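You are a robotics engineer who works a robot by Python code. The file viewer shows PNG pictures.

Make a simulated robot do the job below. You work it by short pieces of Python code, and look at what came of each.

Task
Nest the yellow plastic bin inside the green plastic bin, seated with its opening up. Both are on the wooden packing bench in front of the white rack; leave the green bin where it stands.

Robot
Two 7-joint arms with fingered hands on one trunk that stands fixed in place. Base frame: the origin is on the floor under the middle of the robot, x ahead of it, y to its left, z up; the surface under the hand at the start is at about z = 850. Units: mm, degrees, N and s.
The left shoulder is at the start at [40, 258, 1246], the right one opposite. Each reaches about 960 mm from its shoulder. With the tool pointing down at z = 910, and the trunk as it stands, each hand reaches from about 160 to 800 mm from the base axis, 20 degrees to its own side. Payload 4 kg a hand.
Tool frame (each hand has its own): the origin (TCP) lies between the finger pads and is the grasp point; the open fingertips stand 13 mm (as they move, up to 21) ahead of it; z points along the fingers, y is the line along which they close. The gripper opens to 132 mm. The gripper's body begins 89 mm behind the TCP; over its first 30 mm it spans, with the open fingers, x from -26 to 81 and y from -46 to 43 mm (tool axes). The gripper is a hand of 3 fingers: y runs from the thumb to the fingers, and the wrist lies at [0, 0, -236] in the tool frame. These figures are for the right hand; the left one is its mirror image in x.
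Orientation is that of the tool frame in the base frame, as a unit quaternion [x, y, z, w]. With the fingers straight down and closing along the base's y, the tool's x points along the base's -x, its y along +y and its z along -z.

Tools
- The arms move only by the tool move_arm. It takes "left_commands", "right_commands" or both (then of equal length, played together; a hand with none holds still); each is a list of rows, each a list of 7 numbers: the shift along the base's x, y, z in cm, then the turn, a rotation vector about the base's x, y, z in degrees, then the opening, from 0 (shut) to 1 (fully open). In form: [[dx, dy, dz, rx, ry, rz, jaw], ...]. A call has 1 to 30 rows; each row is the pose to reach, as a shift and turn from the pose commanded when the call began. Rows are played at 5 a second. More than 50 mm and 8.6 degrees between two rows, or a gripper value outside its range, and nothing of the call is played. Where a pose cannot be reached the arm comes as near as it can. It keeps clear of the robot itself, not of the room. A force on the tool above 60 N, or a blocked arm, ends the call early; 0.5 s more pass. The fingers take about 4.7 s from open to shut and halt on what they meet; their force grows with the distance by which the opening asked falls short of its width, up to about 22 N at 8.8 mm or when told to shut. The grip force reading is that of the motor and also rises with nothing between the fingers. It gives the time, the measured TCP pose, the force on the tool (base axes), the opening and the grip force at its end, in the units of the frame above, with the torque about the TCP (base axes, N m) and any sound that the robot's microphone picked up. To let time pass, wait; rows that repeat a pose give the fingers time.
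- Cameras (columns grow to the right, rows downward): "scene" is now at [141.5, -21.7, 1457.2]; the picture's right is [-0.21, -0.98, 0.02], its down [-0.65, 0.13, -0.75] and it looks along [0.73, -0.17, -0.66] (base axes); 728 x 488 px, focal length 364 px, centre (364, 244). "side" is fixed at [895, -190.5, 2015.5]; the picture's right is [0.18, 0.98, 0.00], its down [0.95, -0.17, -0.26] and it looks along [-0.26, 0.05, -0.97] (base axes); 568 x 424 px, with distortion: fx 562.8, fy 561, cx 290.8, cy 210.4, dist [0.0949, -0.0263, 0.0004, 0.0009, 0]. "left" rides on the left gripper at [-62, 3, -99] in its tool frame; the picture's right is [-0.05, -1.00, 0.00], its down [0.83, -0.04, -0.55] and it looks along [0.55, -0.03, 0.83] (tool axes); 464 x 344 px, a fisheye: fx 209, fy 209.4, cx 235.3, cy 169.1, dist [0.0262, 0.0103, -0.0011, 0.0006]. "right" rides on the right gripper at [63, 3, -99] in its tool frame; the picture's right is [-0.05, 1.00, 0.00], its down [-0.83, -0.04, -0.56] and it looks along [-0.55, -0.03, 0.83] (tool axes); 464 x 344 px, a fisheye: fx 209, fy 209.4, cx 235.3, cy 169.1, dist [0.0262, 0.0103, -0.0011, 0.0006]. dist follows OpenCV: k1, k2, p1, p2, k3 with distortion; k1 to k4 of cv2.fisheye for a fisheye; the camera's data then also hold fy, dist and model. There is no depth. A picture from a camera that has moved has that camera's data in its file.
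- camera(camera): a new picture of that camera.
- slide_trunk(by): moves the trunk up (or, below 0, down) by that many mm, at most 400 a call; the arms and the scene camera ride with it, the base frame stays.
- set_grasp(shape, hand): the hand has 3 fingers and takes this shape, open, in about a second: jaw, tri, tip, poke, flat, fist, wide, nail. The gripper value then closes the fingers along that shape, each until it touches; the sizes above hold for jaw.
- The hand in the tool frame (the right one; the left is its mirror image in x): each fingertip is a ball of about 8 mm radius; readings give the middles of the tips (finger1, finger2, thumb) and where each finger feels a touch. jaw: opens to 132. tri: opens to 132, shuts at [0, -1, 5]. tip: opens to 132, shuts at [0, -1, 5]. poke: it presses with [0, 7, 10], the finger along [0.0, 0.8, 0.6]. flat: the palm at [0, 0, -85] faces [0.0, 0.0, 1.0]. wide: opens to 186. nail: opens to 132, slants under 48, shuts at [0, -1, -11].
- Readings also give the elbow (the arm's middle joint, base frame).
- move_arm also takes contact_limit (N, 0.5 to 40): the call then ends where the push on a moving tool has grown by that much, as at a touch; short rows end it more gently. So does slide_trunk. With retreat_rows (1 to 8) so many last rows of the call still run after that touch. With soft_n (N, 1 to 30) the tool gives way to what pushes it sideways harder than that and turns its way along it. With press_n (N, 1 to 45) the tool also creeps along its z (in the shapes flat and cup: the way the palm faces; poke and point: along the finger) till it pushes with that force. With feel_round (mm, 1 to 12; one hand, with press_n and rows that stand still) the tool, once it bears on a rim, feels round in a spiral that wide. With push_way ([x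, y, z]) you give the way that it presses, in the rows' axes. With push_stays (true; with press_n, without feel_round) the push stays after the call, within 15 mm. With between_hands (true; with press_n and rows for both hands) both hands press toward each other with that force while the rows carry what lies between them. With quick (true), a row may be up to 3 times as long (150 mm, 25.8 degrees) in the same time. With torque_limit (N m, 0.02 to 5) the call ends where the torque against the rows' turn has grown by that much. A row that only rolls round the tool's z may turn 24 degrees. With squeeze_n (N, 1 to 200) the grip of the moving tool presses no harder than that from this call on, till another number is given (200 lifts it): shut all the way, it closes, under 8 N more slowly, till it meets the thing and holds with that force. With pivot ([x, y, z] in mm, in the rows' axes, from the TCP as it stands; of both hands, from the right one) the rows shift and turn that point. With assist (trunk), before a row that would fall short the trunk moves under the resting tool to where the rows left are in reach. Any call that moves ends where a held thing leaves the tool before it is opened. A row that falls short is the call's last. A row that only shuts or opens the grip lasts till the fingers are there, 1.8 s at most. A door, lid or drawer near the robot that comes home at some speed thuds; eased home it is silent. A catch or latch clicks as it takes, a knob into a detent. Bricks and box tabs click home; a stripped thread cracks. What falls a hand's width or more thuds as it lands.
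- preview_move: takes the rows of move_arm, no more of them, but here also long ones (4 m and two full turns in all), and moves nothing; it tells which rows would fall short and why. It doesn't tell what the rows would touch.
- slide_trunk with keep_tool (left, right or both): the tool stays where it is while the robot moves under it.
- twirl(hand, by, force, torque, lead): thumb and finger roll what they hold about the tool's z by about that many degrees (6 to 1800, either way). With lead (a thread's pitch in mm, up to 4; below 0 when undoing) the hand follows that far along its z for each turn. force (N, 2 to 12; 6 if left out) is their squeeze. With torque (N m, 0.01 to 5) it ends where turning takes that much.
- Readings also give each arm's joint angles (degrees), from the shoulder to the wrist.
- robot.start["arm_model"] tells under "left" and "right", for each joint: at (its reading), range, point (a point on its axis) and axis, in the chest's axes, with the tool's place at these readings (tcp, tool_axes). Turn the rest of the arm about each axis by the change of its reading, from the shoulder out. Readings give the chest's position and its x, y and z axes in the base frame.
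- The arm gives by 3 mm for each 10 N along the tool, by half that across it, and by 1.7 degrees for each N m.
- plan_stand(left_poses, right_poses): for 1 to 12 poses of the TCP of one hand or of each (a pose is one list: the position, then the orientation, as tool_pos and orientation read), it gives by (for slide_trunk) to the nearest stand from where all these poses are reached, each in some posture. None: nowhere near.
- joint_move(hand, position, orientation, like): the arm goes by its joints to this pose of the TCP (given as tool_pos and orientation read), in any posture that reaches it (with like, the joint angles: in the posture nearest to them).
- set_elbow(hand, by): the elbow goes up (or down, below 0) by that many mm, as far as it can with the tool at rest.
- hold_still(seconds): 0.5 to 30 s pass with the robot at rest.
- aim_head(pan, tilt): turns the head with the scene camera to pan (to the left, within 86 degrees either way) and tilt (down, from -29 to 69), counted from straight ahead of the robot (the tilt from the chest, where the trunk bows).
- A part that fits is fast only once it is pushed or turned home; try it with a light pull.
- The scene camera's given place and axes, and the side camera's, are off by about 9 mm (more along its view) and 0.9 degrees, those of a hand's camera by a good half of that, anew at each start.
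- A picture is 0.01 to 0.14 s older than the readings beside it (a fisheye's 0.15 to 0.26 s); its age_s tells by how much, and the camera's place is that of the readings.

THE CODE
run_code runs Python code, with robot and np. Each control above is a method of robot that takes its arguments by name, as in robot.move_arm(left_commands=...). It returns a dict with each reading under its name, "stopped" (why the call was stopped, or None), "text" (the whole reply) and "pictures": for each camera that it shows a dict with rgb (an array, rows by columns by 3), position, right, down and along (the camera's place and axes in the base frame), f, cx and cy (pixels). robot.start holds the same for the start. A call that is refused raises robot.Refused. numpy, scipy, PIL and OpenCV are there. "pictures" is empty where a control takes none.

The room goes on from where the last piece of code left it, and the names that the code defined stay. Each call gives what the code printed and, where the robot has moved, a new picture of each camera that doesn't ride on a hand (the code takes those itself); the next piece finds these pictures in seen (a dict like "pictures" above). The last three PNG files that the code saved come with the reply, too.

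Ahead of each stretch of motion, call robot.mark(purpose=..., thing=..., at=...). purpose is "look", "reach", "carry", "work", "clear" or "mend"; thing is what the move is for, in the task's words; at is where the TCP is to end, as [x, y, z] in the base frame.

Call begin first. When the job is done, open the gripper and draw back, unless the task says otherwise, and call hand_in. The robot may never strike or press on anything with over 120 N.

Request:
begin()

```text
The code runs in /workdir/runs/start0.
time: 0.0
left_tool_pos: [548.9, 134.3, 1239.5]
left_orientation: [-0.001, 1.0, 0.0, -0.001]
left_wrist_force: [-0.2, -0.1, 0.5]
left_moment: [0.01, -0.03, 0.01]
left_opening: 132.0
left_grasp_force: 0.2
left_shape: jaw
left_fingertips: [[-11.9, 73.6, 5.0], [12.1, 73.5, 4.7], [0.0, -75.2, 4.0]]
left_joint angles: [109.6, 30.9, -76.5, 74.9, -83.0, 113.1, -43.0]
left_elbow: [336.0, 406.2, 1326.6]
right_tool_pos: [503.5, -257.9, 1239.8]
right_orientation: [0.001, 1.0, 0.001, -0.001]
right_wrist_force: [0.1, 0.0, 0.3]
right_moment: [0.02, -0.02, 0.04]
right_opening: 131.8
right_grasp_force: 0.1
right_shape: jaw
right_fingertips: [[12.9, 74.6, 4.7], [-12.0, 72.7, 5.2], [0.5, -74.3, 4.0]]
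right_joint angles: [112.5, 51.2, -79.5, 88.6, -78.9, 113.9, 130.8]
right_elbow: [266.5, -506.4, 1321.3]
trunk travel left (down, up): [-275.0, 186.0]
chest position: [4.6, -1.3, 1248.2]
chest axes: [[0.9955, 0.0001, -0.0945], [0.0, 1.0, 0.0006], [0.0945, -0.0006, 0.9955]]
head pan, tilt: [-12.3, 36.0]
at 0 s; pictures: scene, side
```

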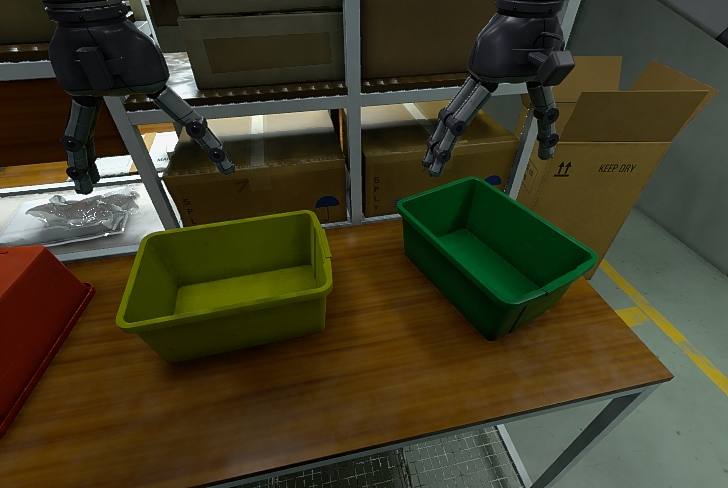

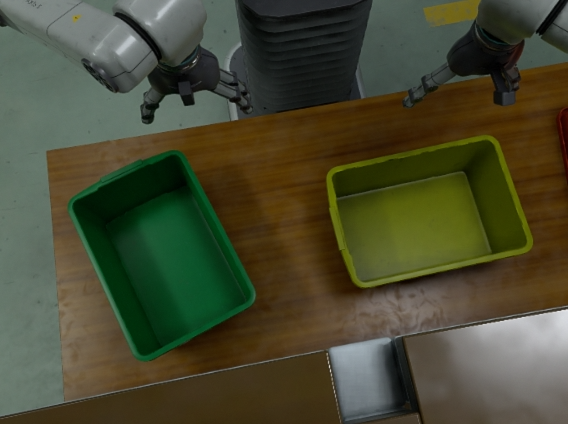

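```python
from PIL import Image
import cv2
S=robot.start
print(S.keys())
for k,p in S['pictures'].items():
    print(k,{a:b for a,b in p.items() if a!='rgb'})
def up(rgb,name,s=2,box=None):
    im=Image.fromarray(np.asarray(rgb).astype(np.uint8))
    if box: im=im.crop(box)
    im=im.resize((int(im.width*s),int(im.height*s)),Image.BICUBIC); im.save(name)
up(S['pictures']['scene']['rgb'],'scene.png',2)
up(S['pictures']['side']['rgb'],'side.png',2.5)
print(S['arm_model'])
L=robot.camera(camera='left'); R=robot.camera(camera='right')
print(L.keys())
a=np.hstack([L['pictures']['left']['rgb'],R['pictures']['right']['rgb']])
up(a,'hands.png',1.7)
```

```text
dict_keys(['stopped', 'text', 'time', 'left_tool_pos', 'left_orientation', 'left_wrist_force', 'left_moment', 'left_opening', 'left_grasp_force', 'left_shape', 'left_fingertips', 'left_joint angles', 'left_elbow', 'right_tool_pos', 'right_orientation', 'right_wrist_force', 'right_moment', 'right_opening', 'right_grasp_force', 'right_shape', 'right_fingertips', 'right_joint angles', 'right_elbow', 'trunk travel left (down, up)', 'chest position', 'chest axes', 'head pan, tilt', 'pictures', 'arm_model'])
scene {'position': array([ 141.5,  -21.7, 1457.2]), 'right': array([-0.2127, -0.9769,  0.0196]), 'down': array([-0.648 ,  0.126 , -0.7511]), 'along': array([ 0.7313, -0.1725, -0.6599]), 'f': 364.3, 'cx': 364.0, 'cy': 244.0, 'age_s': 0.05}
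right {'position': array([ 441.6, -255.2, 1337.9]), 'right': array([5.460e-02, 9.985e-01, 5.000e-04]), 'down': array([ 0.8319, -0.0458,  0.553 ]), 'along': array([ 0.5523, -0.0298, -0.8331]), 'f': 209.0, 'cx': 235.3, 'cy': 169.1, 'fy': 209.4, 'dist': array([ 0.0262,  0.0103, -0.0011,  0.0006]), 'model': 'fisheye', 'age_s': 0.249}
left {'position': array([ 612.2,  136.4, 1340. ]), 'right': array([ 0.0553, -0.9985, -0.0016]), 'down': array([-0.8299, -0.0469,  0.556 ]), 'along': array([-0.5552, -0.0293, -0.8312]), 'f': 209.0, 'cx': 235.3, 'cy': 169.1, 'fy': 209.4, 'dist': array([ 0.0262,  0.0103, -0.0011,  0.0006]), 'model': 'fisheye', 'age_s': 0.178}
side {'position': array([ 895. , -190.5, 2015.5]), 'right': array([0.1788, 0.9839, 0.    ]), 'down': array([ 0.9497, -0.1726, -0.2613]), 'along': array([-0.2571,  0.0467, -0.9652]), 'f': 562.8, 'cx': 290.8, 'cy': 210.4, 'fy': 561.0, 'dist': array([ 0.0949, -0.0263,  0.0004,  0.0009,  0.    ]), 'model': 'radial', 'age_s': 0.049}
{'left': {'at': [109.6, 30.91, -76.48, 74.92, -82.95, 113.09, -43.02], 'range': [[-66.0, 170.0], [-23.0, 147.0], [-147.0, 147.0], [2.0, 144.0], [-164.0, 164.0], [-115.0, 115.0], [-172.0, 172.0]], 'point': [[34.8, 185.3, 0.5], [34.8, 258.9, 0.4], [117.1, 311.2, 30.0], [321.2, 407.1, 111.5], [412.6, 349.6, 171.0], [513.8, 135.0, 280.8], [519.2, 135.0, 226.1]], 'axis': [[-0.0001, -1.0, 0.0006], [-0.3393, 0.0005, 0.9407], [-0.8071, -0.5138, -0.2908], [0.4428, -0.201, -0.8738], [-0.587, 0.6716, -0.452], [0.727, 0.683, 0.0708], [-0.0976, 0.0007, 0.9952]], 'slides': [False, False, False, False, False, False, False], 'tcp': [536.9, 134.8, 45.6], 'tool_axes': [[-0.9952, -0.0011, -0.0976], [-0.001, 1.0, -0.0008], [0.0976, -0.0007, -0.9952]]}, 'right': {'at': [112.54, 51.18, -79.48, 88.59, -78.93, 113.9, 130.84],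 'range': [[-66.0, 170.0], [-23.0, 147.0], [-147.0, 147.0], [2.0, 144.0], [-164.0, 164.0], [-115.0, 115.0], [-172.0, 172.0]], 'point': [[34.8, -183.9, 0.7], [34.8, -257.5, 0.7], [93.7, -336.9, 25.5], [251.1, -502.6, 97.9], [346.2, -456.5, 161.3], [468.4, -256.0, 276.2], [473.8, -256.0, 221.5]], 'axis': [[-0.0001, -1.0, 0.0006], [0.3871, -0.0005, -0.922], [0.5779, -0.7791, 0.2431], [-0.5118, -0.1139, 0.8515], [0.6497, 0.5972, 0.4704], [-0.6499, 0.7573, -0.0638], [0.0974, -0.0003, -0.9952]], 'slides': [False, False, False, False, False, False, False], 'tcp': [491.4, -256.0, 41.0], 'tool_axes': [[-0.9952, 0.0013, -0.0974], [0.0013, 1.0, -0.0002], [0.0974, -0.0003, -0.9952]]}}
dict_keys(['stopped', 'text', 'taken', 'pictures'])
at 0 s; pictures: scene.png, side.png, hands.png
```

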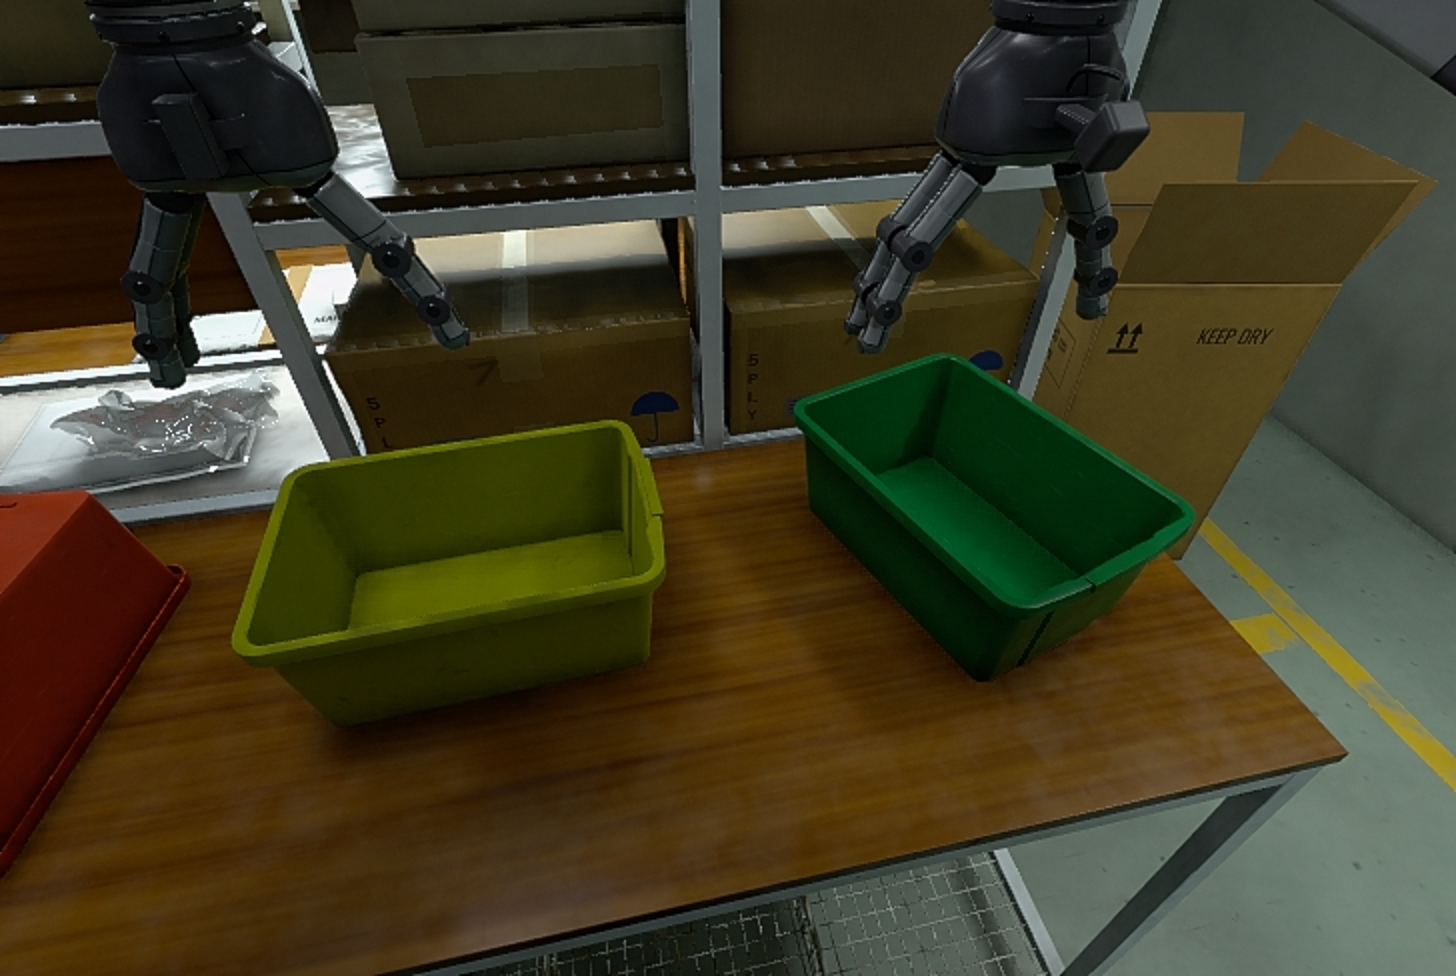

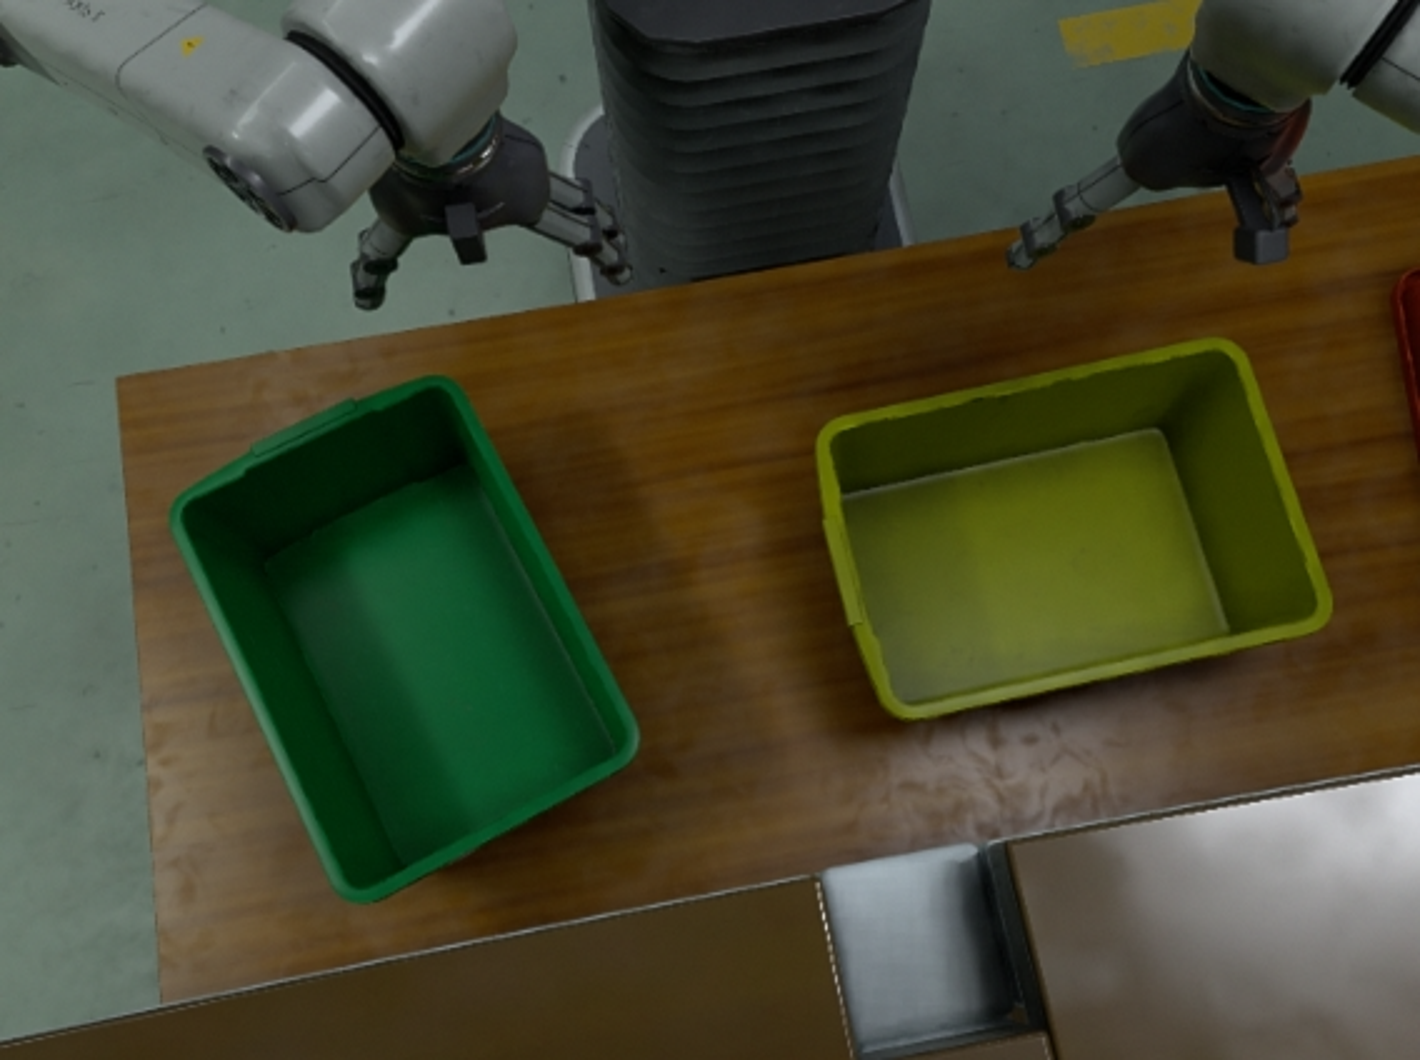

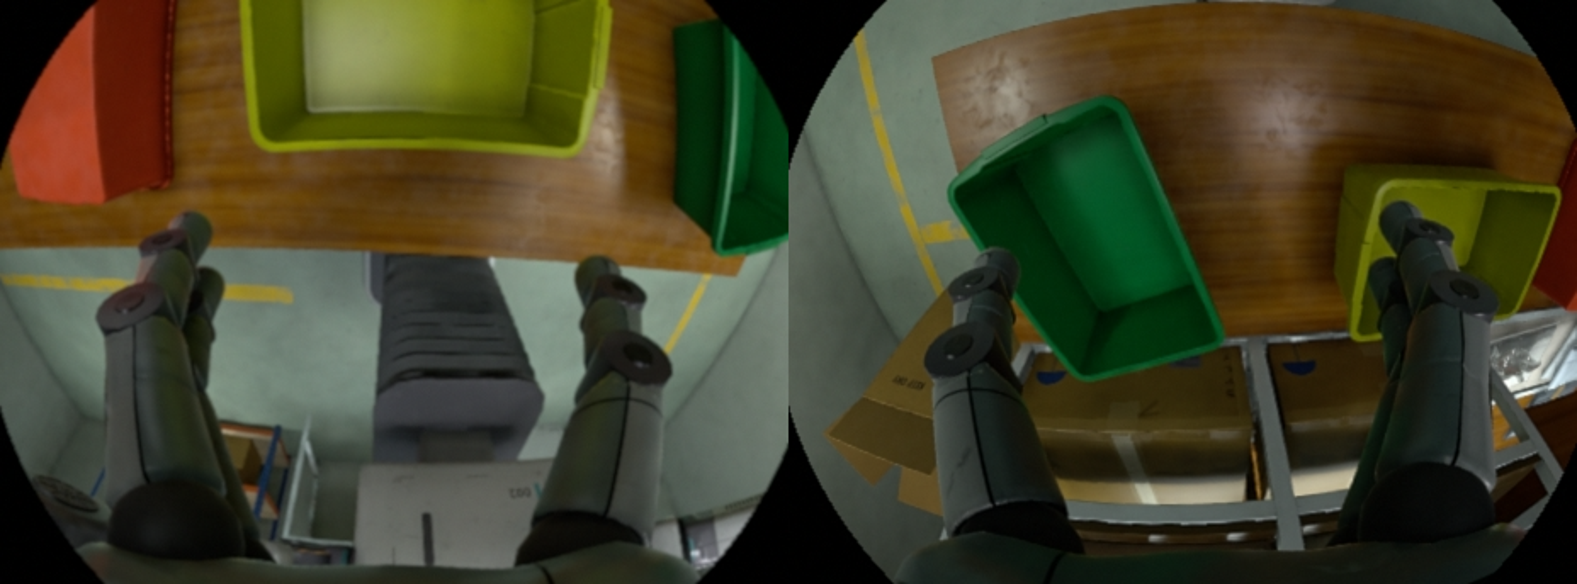

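```python
P0=S['pictures']
def avg(cam,n=6):
    ims=[]
    for i in range(n):
        r=robot.camera(camera=cam); p=r['pictures'][cam]; ims.append(p['rgb'].astype(float))
    p=dict(p); p['rgb']=np.mean(ims,0); return p
A={c:avg(c) for c in ['scene','side','left','right']}
def gam(rgb,g=0.6,k=1.0): return np.clip(255*(np.clip(rgb*k,0,255)/255.)**g,0,255)
up(gam(A['scene']['rgb'],0.6,1.4),'a.png',6,(385,165,615,350))
up(gam(A['scene']['rgb'],0.6,1.4),'b.png',6,(105,195,345,375))
up(gam(A['side']['rgb'],0.6,1.4),'c.png',3,(50,120,550,380))
```

```text
at 0 s; pictures: a.png, b.png, c.png
```

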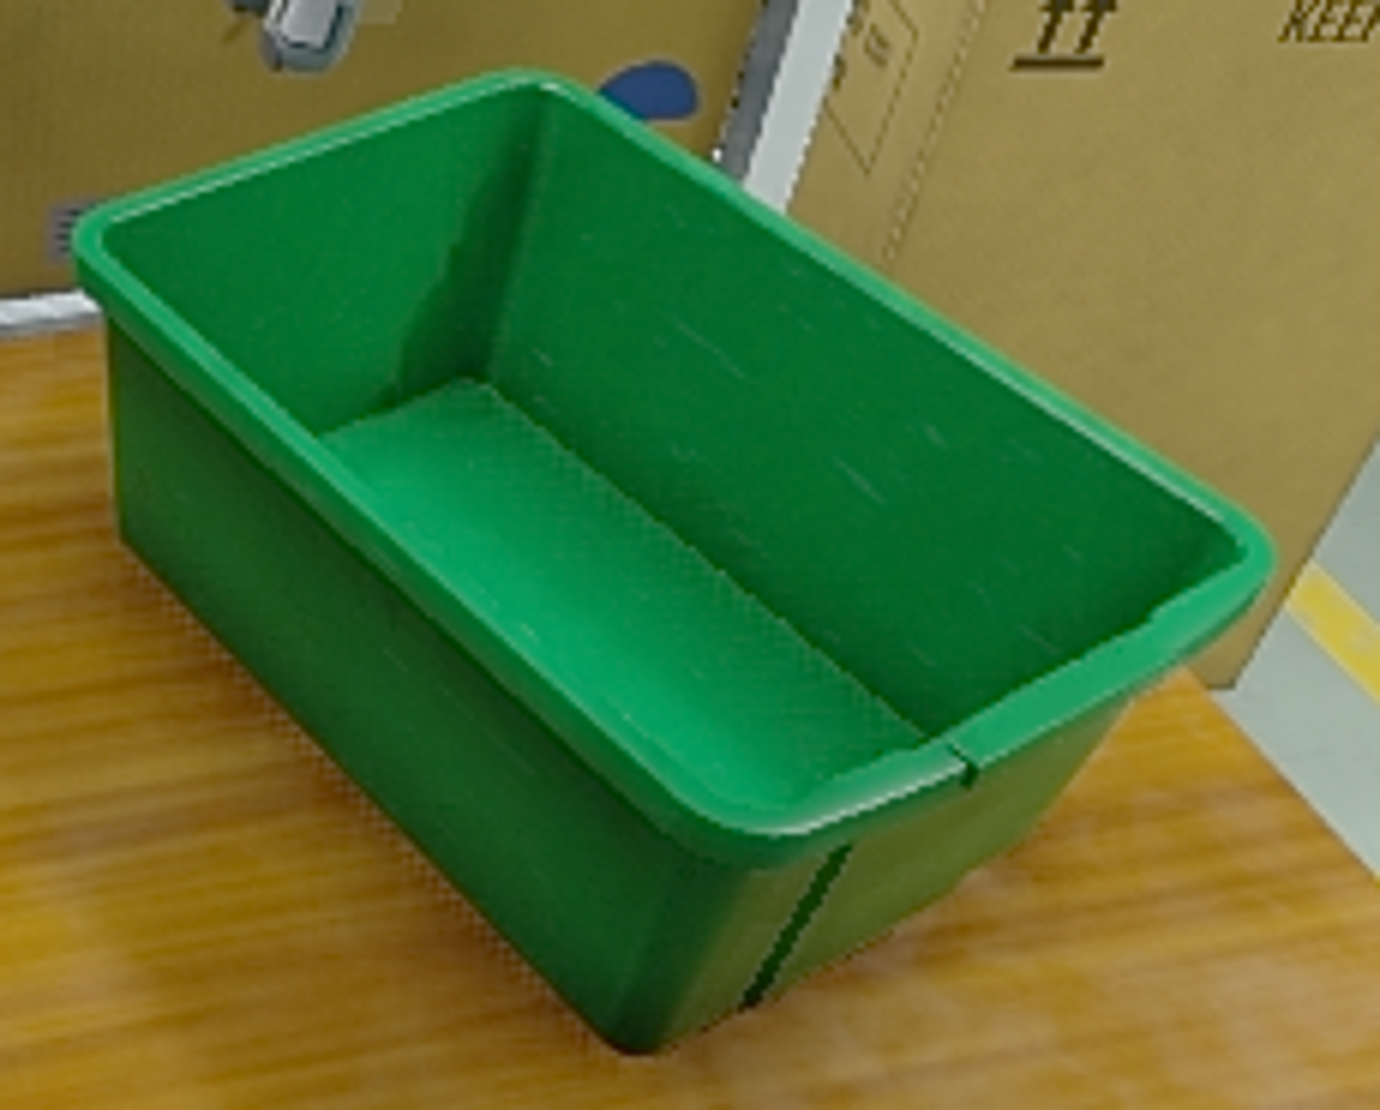

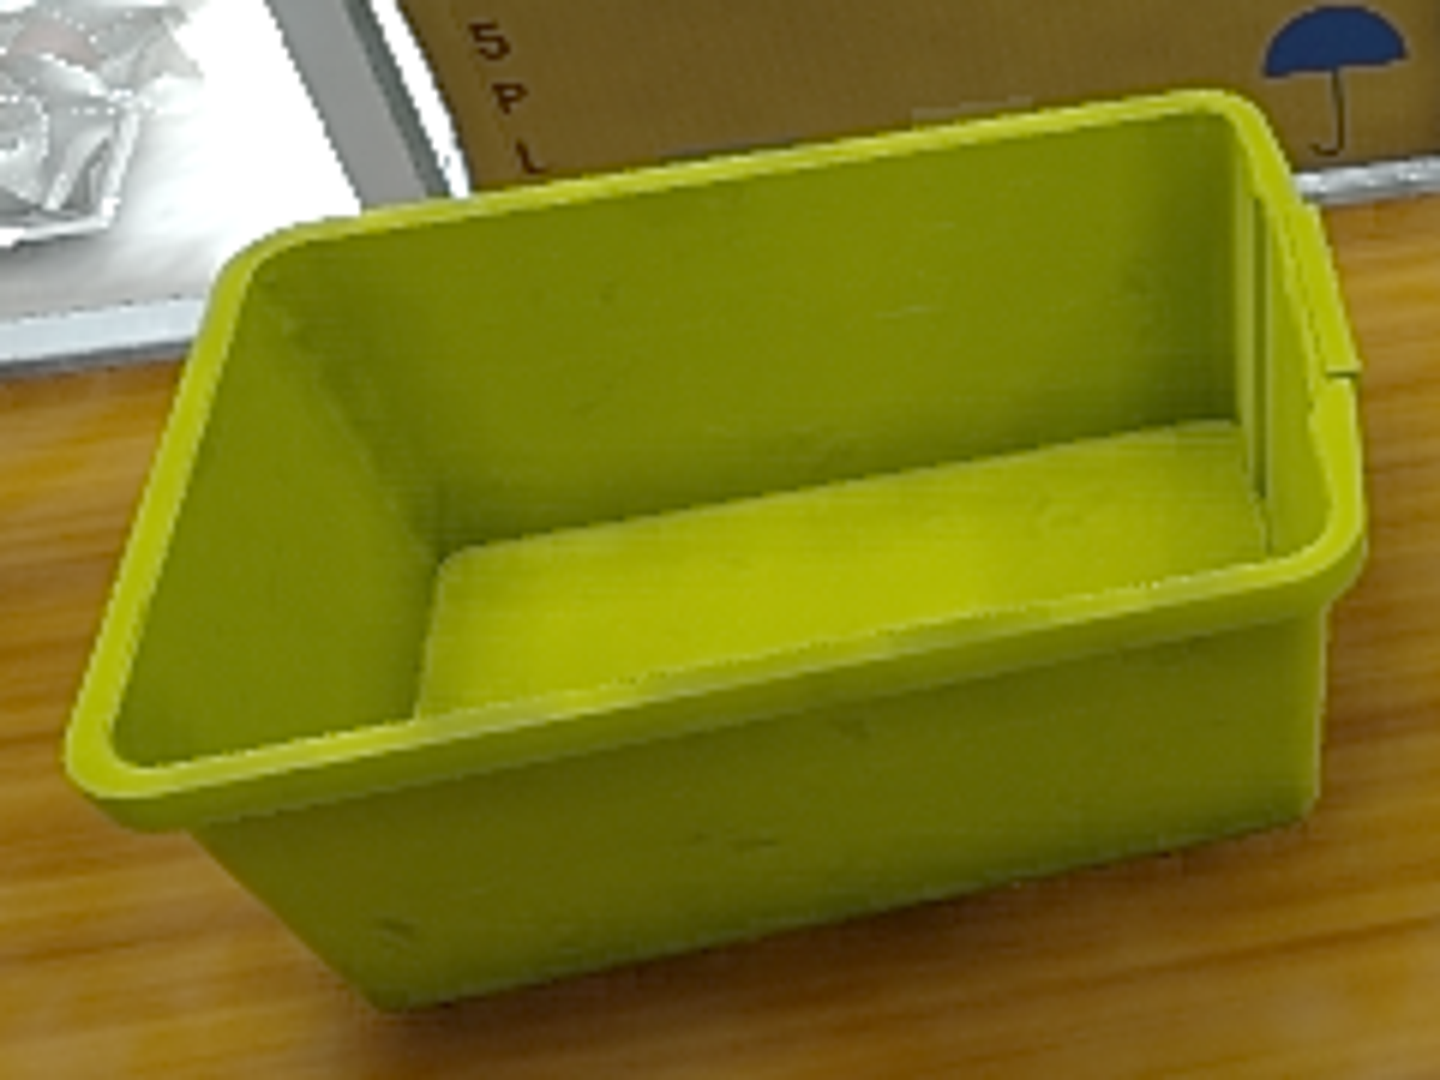

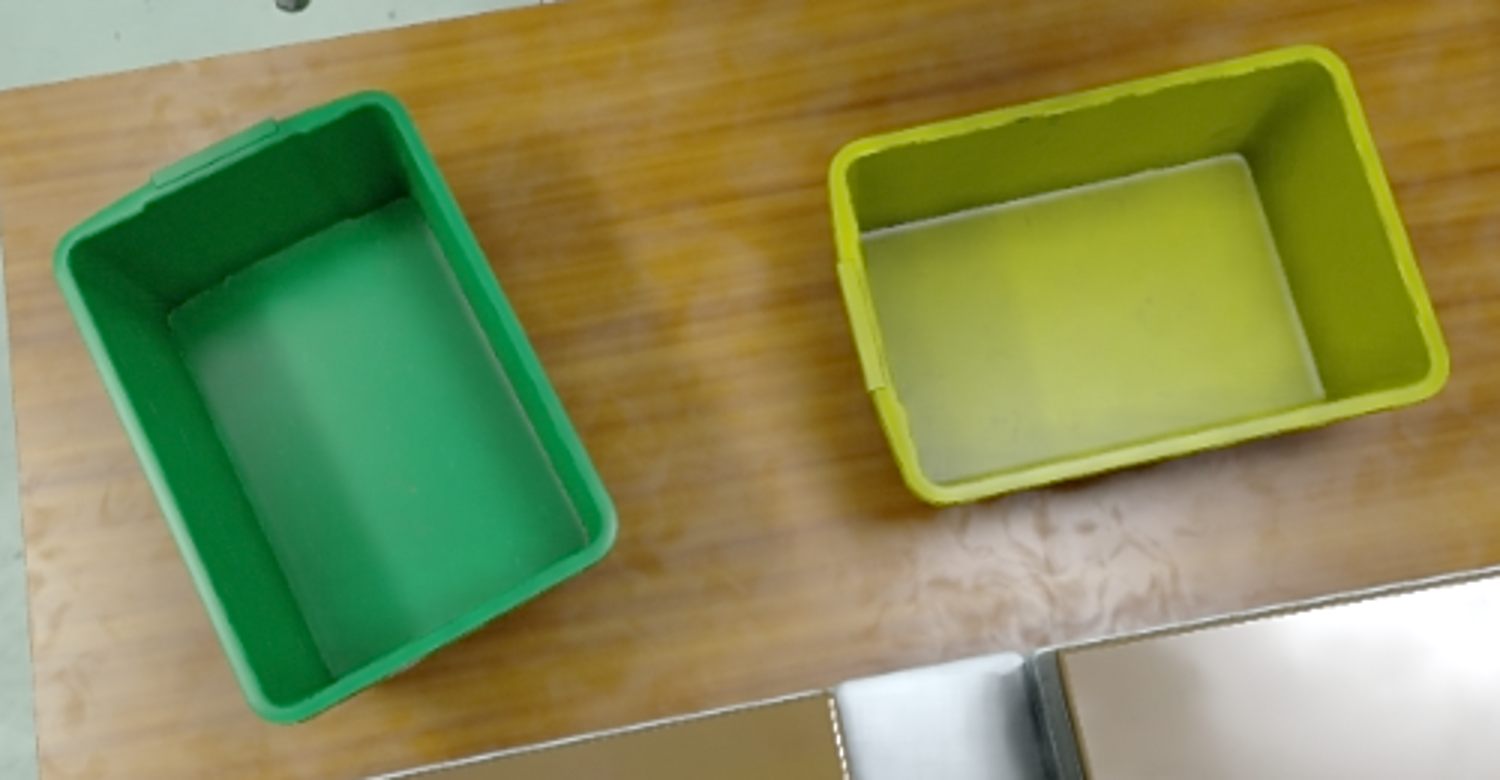

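```python
from scipy.spatial.transform import Rotation as Rot
from scipy.optimize import least_squares
def camR(p):
    M=np.array([p['right'],p['down'],p['along']],float)
    u,s,vt=np.linalg.svd(M); return u@vt
def proj(p,X,d=None):
    X=np.atleast_2d(np.array(X,float)); Rm=camR(p); pos=np.array(p['position'],float)
    if d is not None:
        pos=pos+Rm.T@d[:3]; Rm=Rot.from_rotvec(np.radians(d[3:6])).as_matrix()@Rm
    c=(X-pos)@Rm.T
    f=p['f'];fy=p.get('fy',f); m=p.get('model')
    if m=='fisheye':
        r=np.hypot(c[:,0],c[:,1]); th=np.arctan2(r,c[:,2]); k=p['dist']
        td=th*(1+k[0]*th**2+k[1]*th**4+k[2]*th**6+k[3]*th**8)
        x=c[:,0]/np.maximum(r,1e-9)*td; y=c[:,1]/np.maximum(r,1e-9)*td
    else:
        x=c[:,0]/c[:,2]; y=c[:,1]/c[:,2]
        if m=='radial':
            k=p['dist']; r2=x*x+y*y; g=1+k[0]*r2+k[1]*r2**2+k[4]*r2**3
            x,y=x*g+2*k[2]*x*y+k[3]*(r2+2*x*x), y*g+k[2]*(r2+2*y*y)+2*k[3]*x*y
    return np.c_[f*x+p['cx'],fy*y+p['cy']]
def ray(p,uv,d=None):
    uv=np.atleast_2d(np.array(uv,float)); f=p['f'];fy=p.get('fy',f); m=p.get('model')
    K=np.array([[f,0,p['cx']],[0,fy,p['cy']],[0,0,1.]])
    if m=='fisheye': n=cv2.fisheye.undistortPoints(uv[None],K,np.array(p['dist'],float)).reshape(-1,2)
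    elif m=='radial': n=cv2.undistortPoints(uv[:,None],K,np.array(p['dist'],float)).reshape(-1,2)
    else: n=(uv-[p['cx'],p['cy']])/[f,fy]
    Rm=camR(p); pos=np.array(p['position'],float)
    if d is not None:
        pos=pos+Rm.T@d[:3]; Rm=Rot.from_rotvec(np.radians(d[3:6])).as_matrix()@Rm
    v=np.c_[n,np.ones(len(n))]@Rm
    return pos,v/np.linalg.norm(v,axis=1)[:,None]
def onz(p,uv,z,d=None):
    o,v=ray(p,uv,d); return o+v*((z-o[2])/v[:,2])[:,None]
def tri(obs):
    M=np.zeros((3,3));b=np.zeros(3);rs=[]
    for p,uv in obs:
        o,v=ray(p,uv);v=v[0];Q=np.eye(3)-np.outer(v,v);M+=Q;b+=Q@o;rs.append((o,Q))
    X=np.linalg.solve(M,b); return X,[round(float(np.linalg.norm(Q@(X-o))),1) for o,Q in rs]
np.set_printoptions(precision=2,suppress=True,linewidth=150)
fa=lambda x,y:(385+x/6-.5,165+y/6-.5); fb=lambda x,y:(105+x/6-.5,195+y/6-.5); fc=lambda x,y:(50+x/3-.5,120+y/3-.5)
for n,a,c in [('g far left',fa(90,232),fc(605,535)),('g far right',fa(535,78),fc(278,712)),('g near right',fa(1258,550),fc(64,252)),('g near left',fa(770,822),fc(385,98)),('g tab',fa(972,765),fc(273,118)),
 ('y far left',fb(265,245),fc(1435,385)),('y far right',fb(1228,103),fc(930,490)),('y near right',fb(1330,560),fc(842,155)),('y near left',fb(100,775),fc(1328,55)),('y tab',fb(1360,370),fc(838,263)),('y tab2',fb(1315,205),fc(868,390)),
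 ('table corner',(673.5,378),(46.5,150.5)),('y floor',fb(445,552),fc(1330,415))]:
    print(n,*tri([(A['scene'],a),(A['side'],c)]))
up(gam(A['left']['rgb'],0.8),'a.png',4,(100,0,464,180))
up(gam(A['right']['rgb'],0.7),'b.png',4,(70,20,464,240))
```

```text
g far left [ 770.3  -243.96  997.02] [3.8, 3.8]
g far right [ 834.61 -446.55 1001.28] [6.3, 6.3]
g near right [ 533.62 -546.49  999.94] [7.4, 7.4]
g near left [ 466.31 -341.31  998.3 ] [8.5, 8.5]
g tab [ 470.57 -408.72 1001.59] [4.9, 4.9]
y far left [769.05 269.87 987.95] [2.6, 2.6]
y far right [778.98 -46.69 994.99] [3.5, 3.5]
y near right [558.91 -54.5  992.74] [1.7, 1.7]
y near left [549.29 263.47 991.31] [3.0, 3.0]
y tab [629.99 -72.69 997.59] [2.8, 2.8]
y tab2 [712.68 -70.15 997.33] [2.4, 2.4]
table corner [ 350.34 -639.31  852.54] [9.3, 9.3]
y floor [759.64 256.65 845.54] [4.1, 4.1]
at 0 s; pictures: a.png, b.png
```

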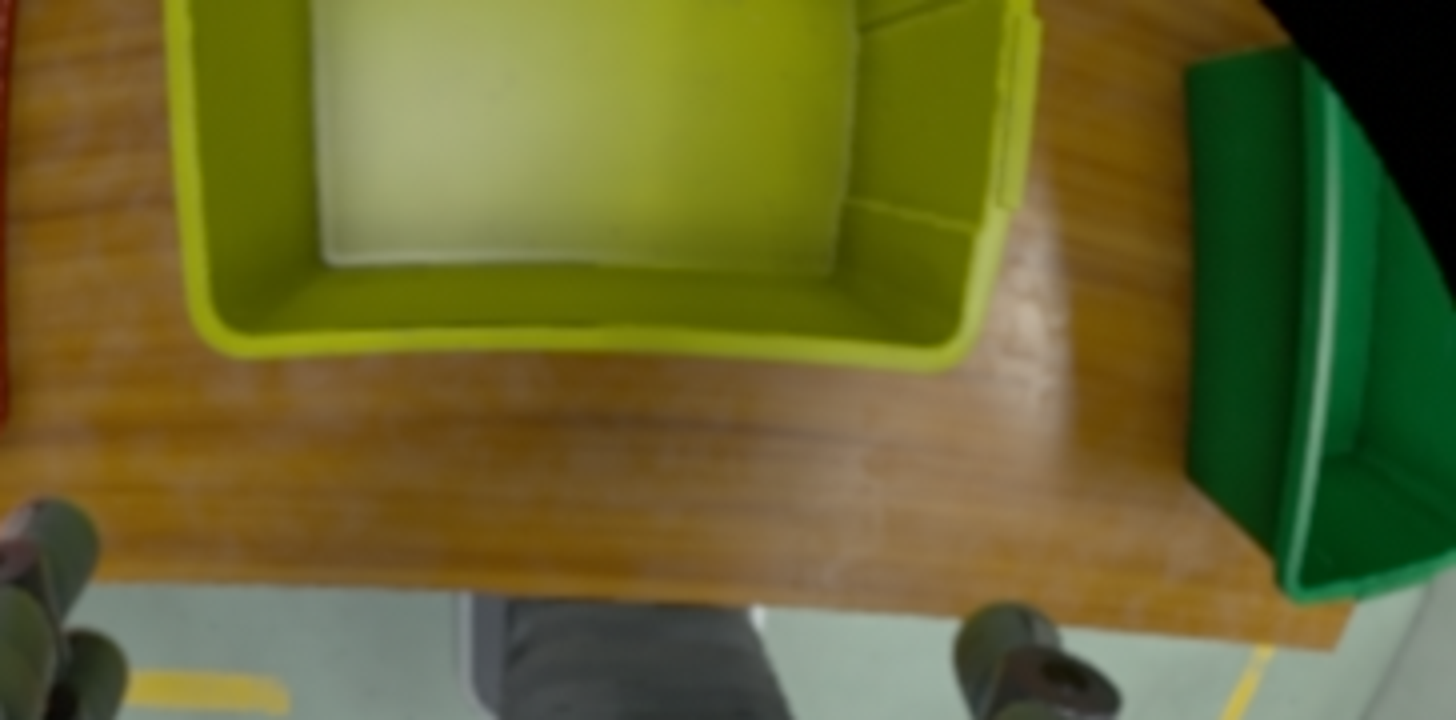

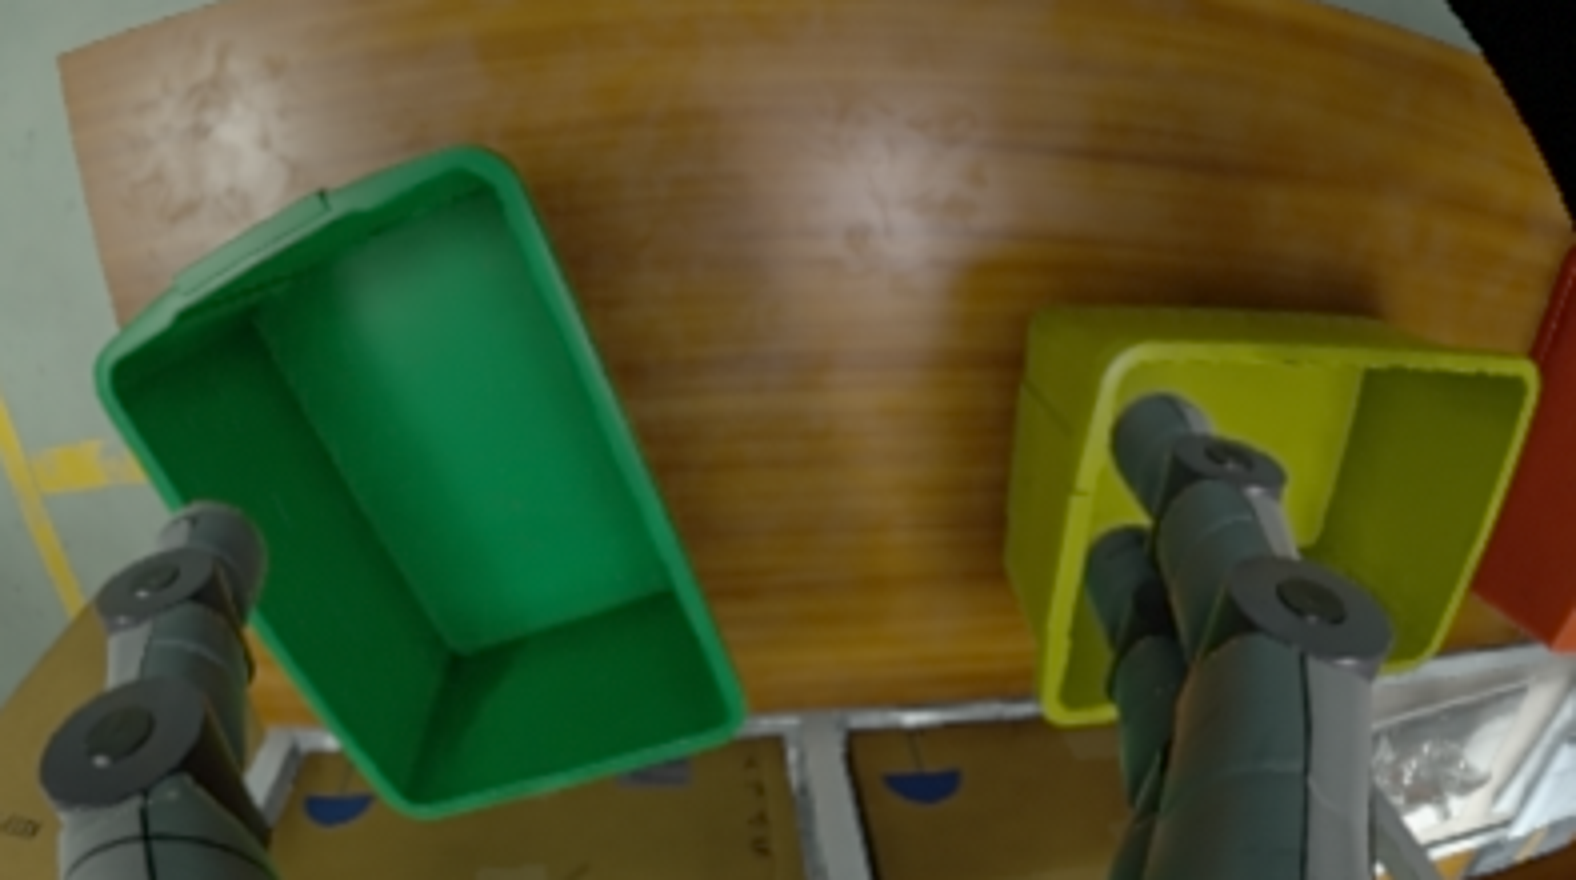

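```python
from PIL import ImageDraw
def T(r,h): return np.array(r[h+'_tool_pos'],float),Rot.from_quat(r[h+'_orientation'])
def tips(r,h):
    p,q=T(r,h); return p+q.apply(np.array(r[h+'_fingertips'],float))
def show(p,name,box=None,s=4,pts=None,lines=None,d=None,g=0.6,k=1.3):
    rgb=gam(np.asarray(p['rgb'],float),g,k); im=Image.fromarray(rgb.astype(np.uint8))
    if box is None: box=(0,0,im.width,im.height)
    im=im.crop(box); im=im.resize((int(im.width*s),int(im.height*s)),Image.BICUBIC); D=ImageDraw.Draw(im)
    tf=lambda uv:(uv-np.array(box[:2])+.5)*s
    if pts is not None:
        for u,v in tf(proj(p,pts,d)): D.ellipse([u-3,v-3,u+3,v+3],fill='red')
    if lines is not None:
        for l in lines: D.line([tuple(x) for x in tf(proj(p,l,d))],fill='red',width=1)
    if name: im.save(name)
    return im
tp=np.vstack([tips(S,'left'),tips(S,'right')])
show(A['scene'],'a.png',(40,60,260,210),7,tp,g=0.5)
show(A['scene'],'b.png',(400,40,600,190),7,tp,g=0.5)
show(A['side'],'c.png',(120,30,540,140),4,tp,g=0.5)
```

```text
at 0 s; pictures: a.png, b.png, c.png
```

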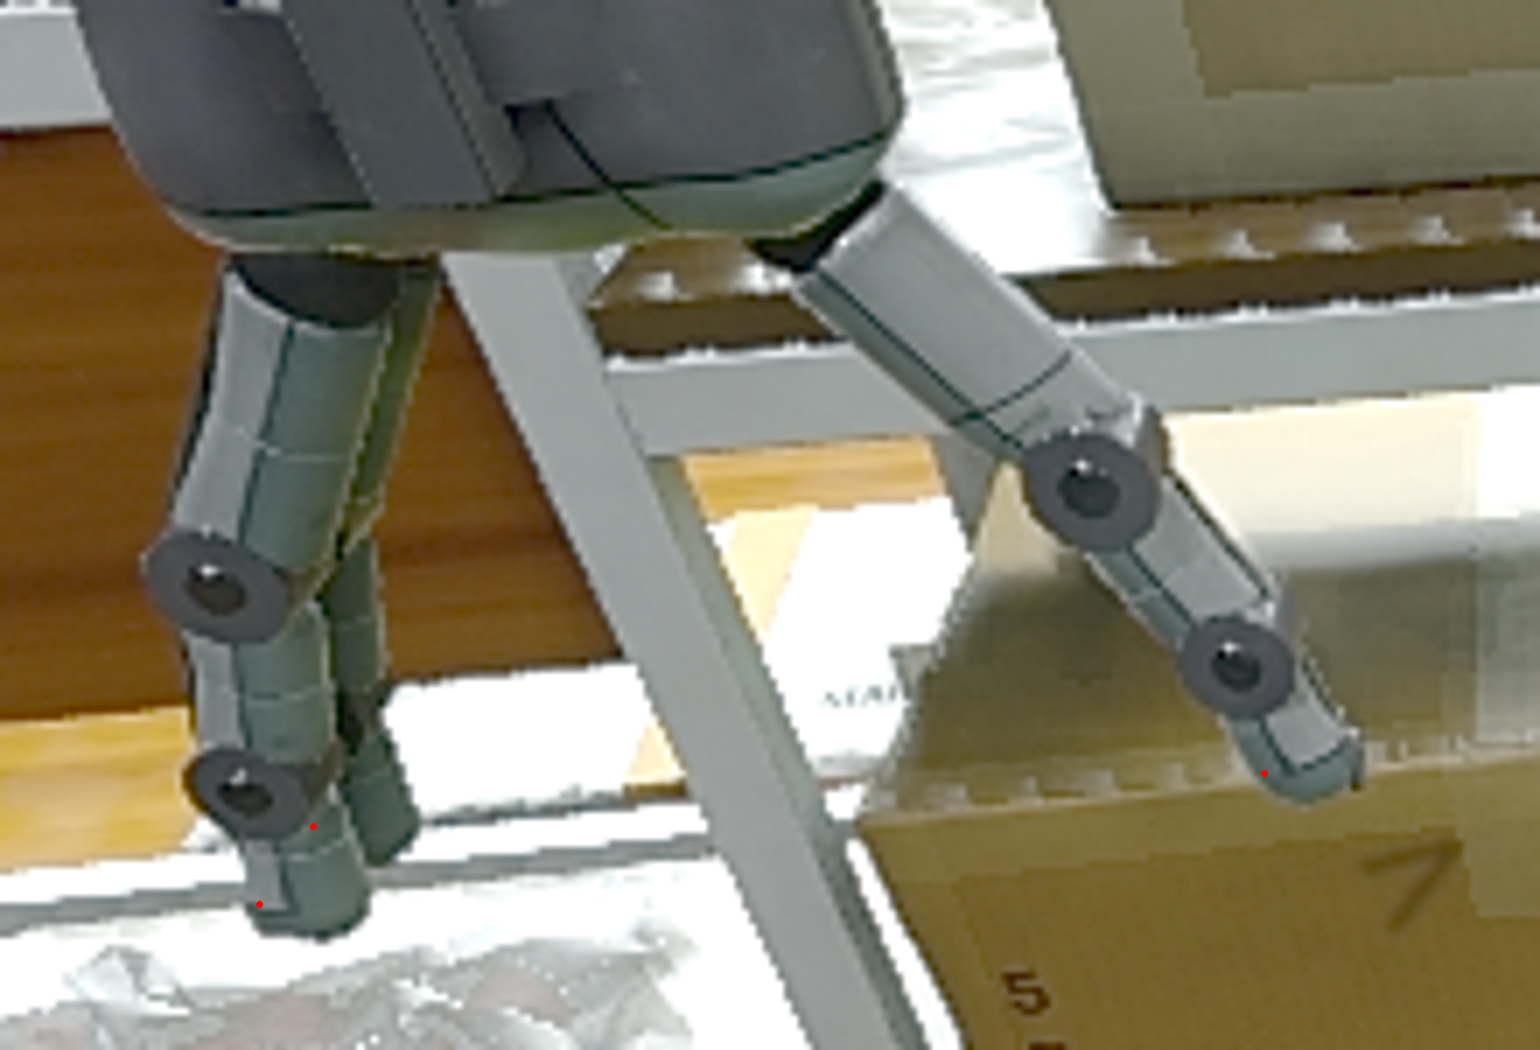

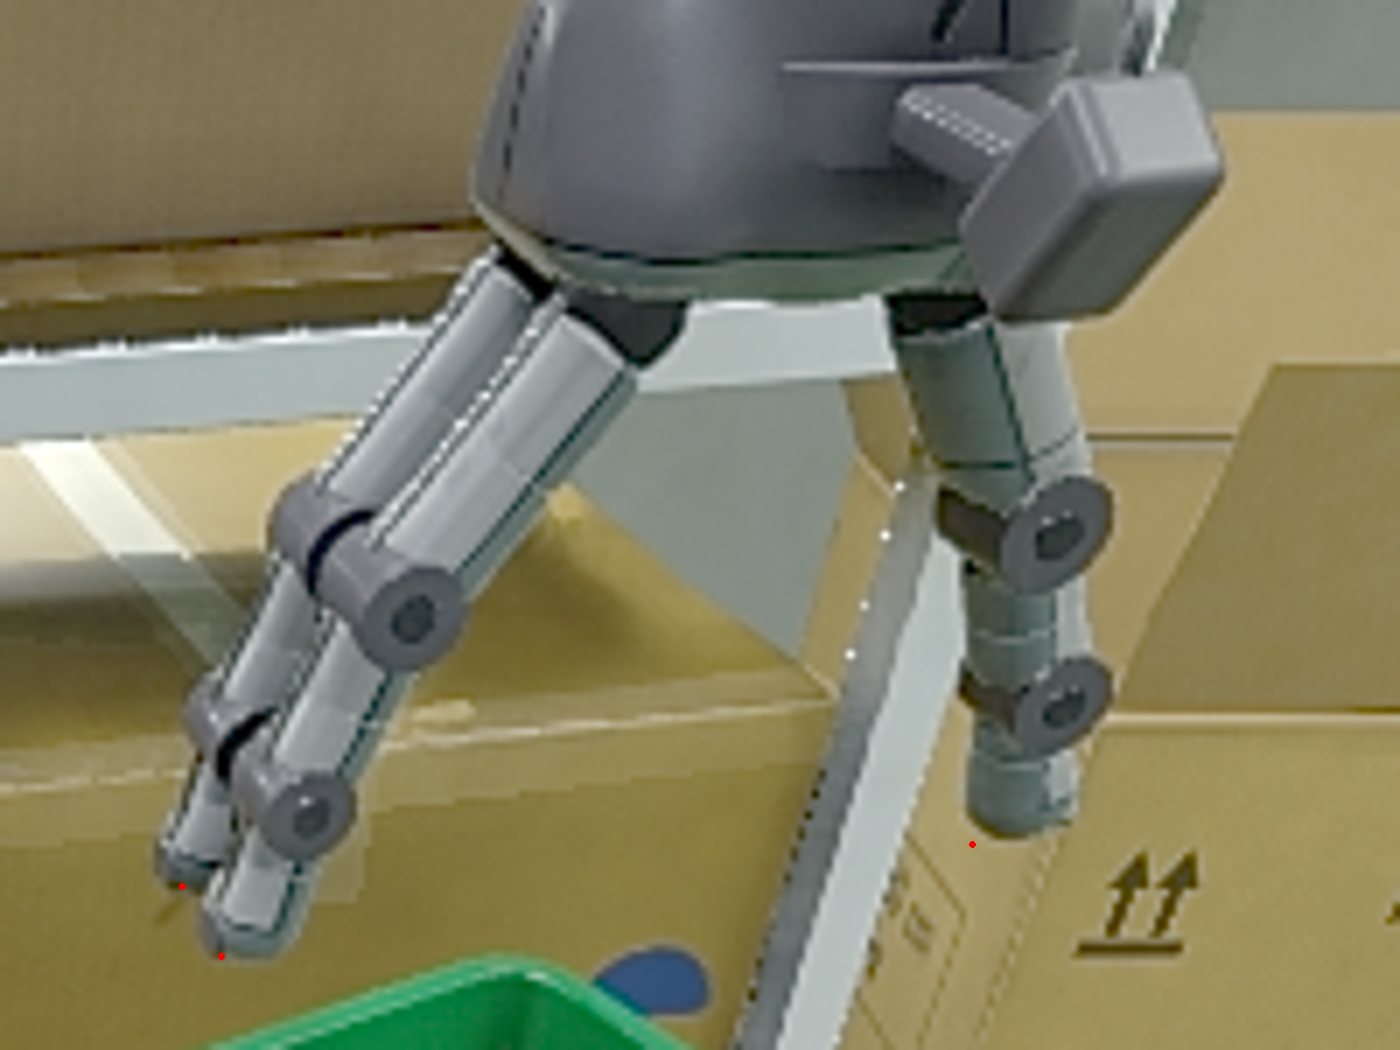

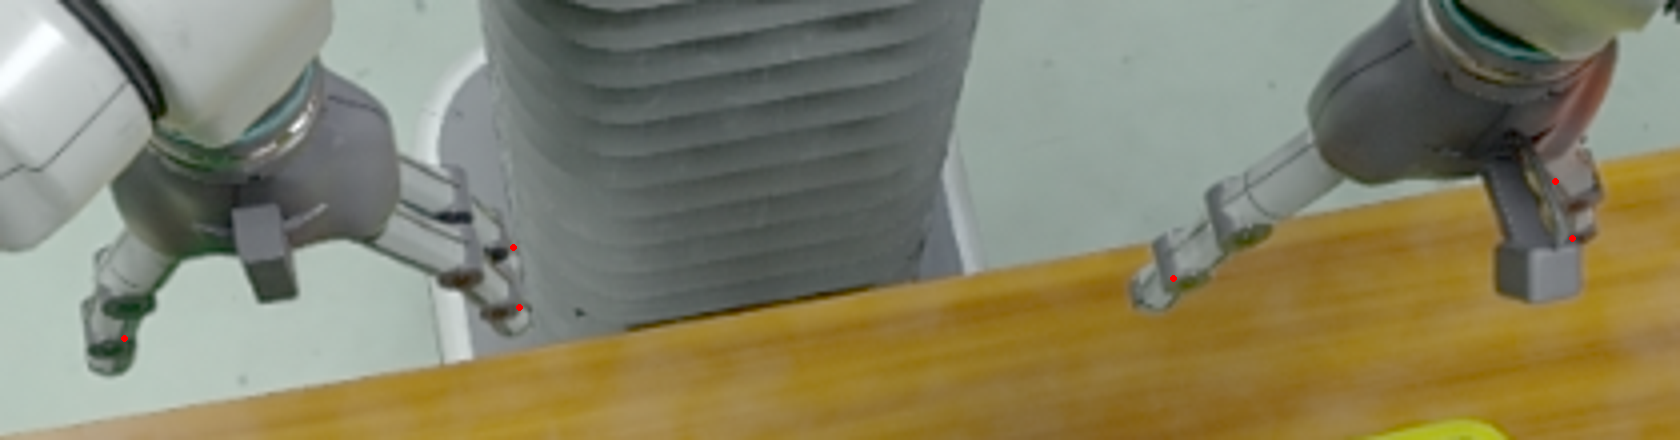

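```python
show(A['left'],'a.png',(40,100,420,344),4,tips(S,'left'),g=0.6,k=1.2)
show(A['right'],'b.png',(60,100,440,344),4,tips(S,'right'),g=0.6,k=1.2)
for c,pp in [('scene',[(230,250),(230,330),(200,320),(230,380),(330,260),(230,210),(480,230),(450,280),(560,320),(520,200),(400,300)]),('side',[(430,220),(400,155),(400,165),(400,140),(400,300),(170,270),(100,275),(80,275),(230,200),(330,280)])]:
    for u,v in pp: print(c,u,v,A[c]['rgb'][v,u], cv2.cvtColor(A[c]['rgb'][v:v+1,u:u+1].astype(np.float32)/255,cv2.COLOR_RGB2HSV).ravel())
def masks(p):
    h=cv2.cvtColor(np.asarray(p['rgb']).astype(np.float32)/255,cv2.COLOR_RGB2HSV)
    y=(h[...,0]>52)&(h[...,0]<85)&(h[...,1]>0.5)&(h[...,2]>0.05)
    g=(h[...,0]>100)&(h[...,0]<170)&(h[...,1]>0.42)&(h[...,2]>0.03)
    from scipy import ndimage as ni
    out=[]
    for m in (y,g):
        m=ni.binary_opening(m,iterations=1); l,n=ni.label(m)
        if n==0: out.append(m); continue
        sz=np.bincount(l.ravel());sz[0]=0
        m=np.isin(l,np.where(sz>300)[0]); out.append(ni.binary_fill_holes(m))
    return out
ims=[]
for c in A:
    y,g=masks(A[c]); im=gam(A[c]['rgb']).astype(np.uint8).copy()
    for m in (y,g):
        cs,_=cv2.findContours(m.astype(np.uint8),cv2.RETR_EXTERNAL,cv2.CHAIN_APPROX_NONE); cv2.drawContours(im,cs,-1,(255,0,0),1)
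    can=np.zeros((488,728,3),np.uint8); can[:im.shape[0],:im.shape[1]]=im; ims.append(can)
up(np.vstack([np.hstack(ims[:2]),np.hstack(ims[2:])]),'c.png',1)
```

```text
scene 230 250 [52.   59.33  0.5 ] [67.48  0.99  0.23]
scene 230 330 [35.33 36.83  0.5 ] [62.48  0.99  0.14]
scene 200 320 [37.83 40.83  3.83] [64.86  0.91  0.16]
scene 230 380 [59.   36.    5.17] [34.37  0.91  0.23]
scene 330 260 [88.67 88.33  8.  ] [59.75  0.91  0.35]
scene 230 210 [43. 30.  6.] [38.92  0.86  0.17]
scene 480 230 [ 0.   36.17  7.17] [131.89   1.     0.14]
scene 450 280 [ 3.17 28.17  5.33] [125.2    0.89   0.11]
scene 560 320 [74.67 47.17  9.83] [34.55  0.87  0.29]
scene 520 200 [70.83 58.67 25.  ] [44.07  0.65  0.28]
scene 400 300 [71.67 48.5  13.  ] [36.31  0.82  0.28]
side 430 220 [ 93.33 102.33  23.  ] [66.81  0.78  0.4 ]
side 400 155 [68.17 76.33  1.  ] [66.5   0.99  0.3 ]
side 400 165 [41.17 47.83  0.83] [68.51  0.98  0.19]
side 400 140 [50.   25.17  2.5 ] [28.63  0.95  0.2 ]
side 400 300 [110.33  98.5   88.67] [27.23  0.2   0.43]
side 170 270 [19.33 86.83 47.5 ] [145.04   0.78   0.34]
side 100 275 [ 66.83 115.33  83.5 ] [140.62   0.42   0.45]
side 80 275 [102.5   87.5   66.67] [34.88  0.35  0.4 ]
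side 230 200 [60.83 38.17  8.67] [33.93  0.86  0.24]
side 330 280 [58.67 38.33  8.83] [35.52  0.85  0.23]
at 0 s; pictures: a.png, b.png, c.png
```

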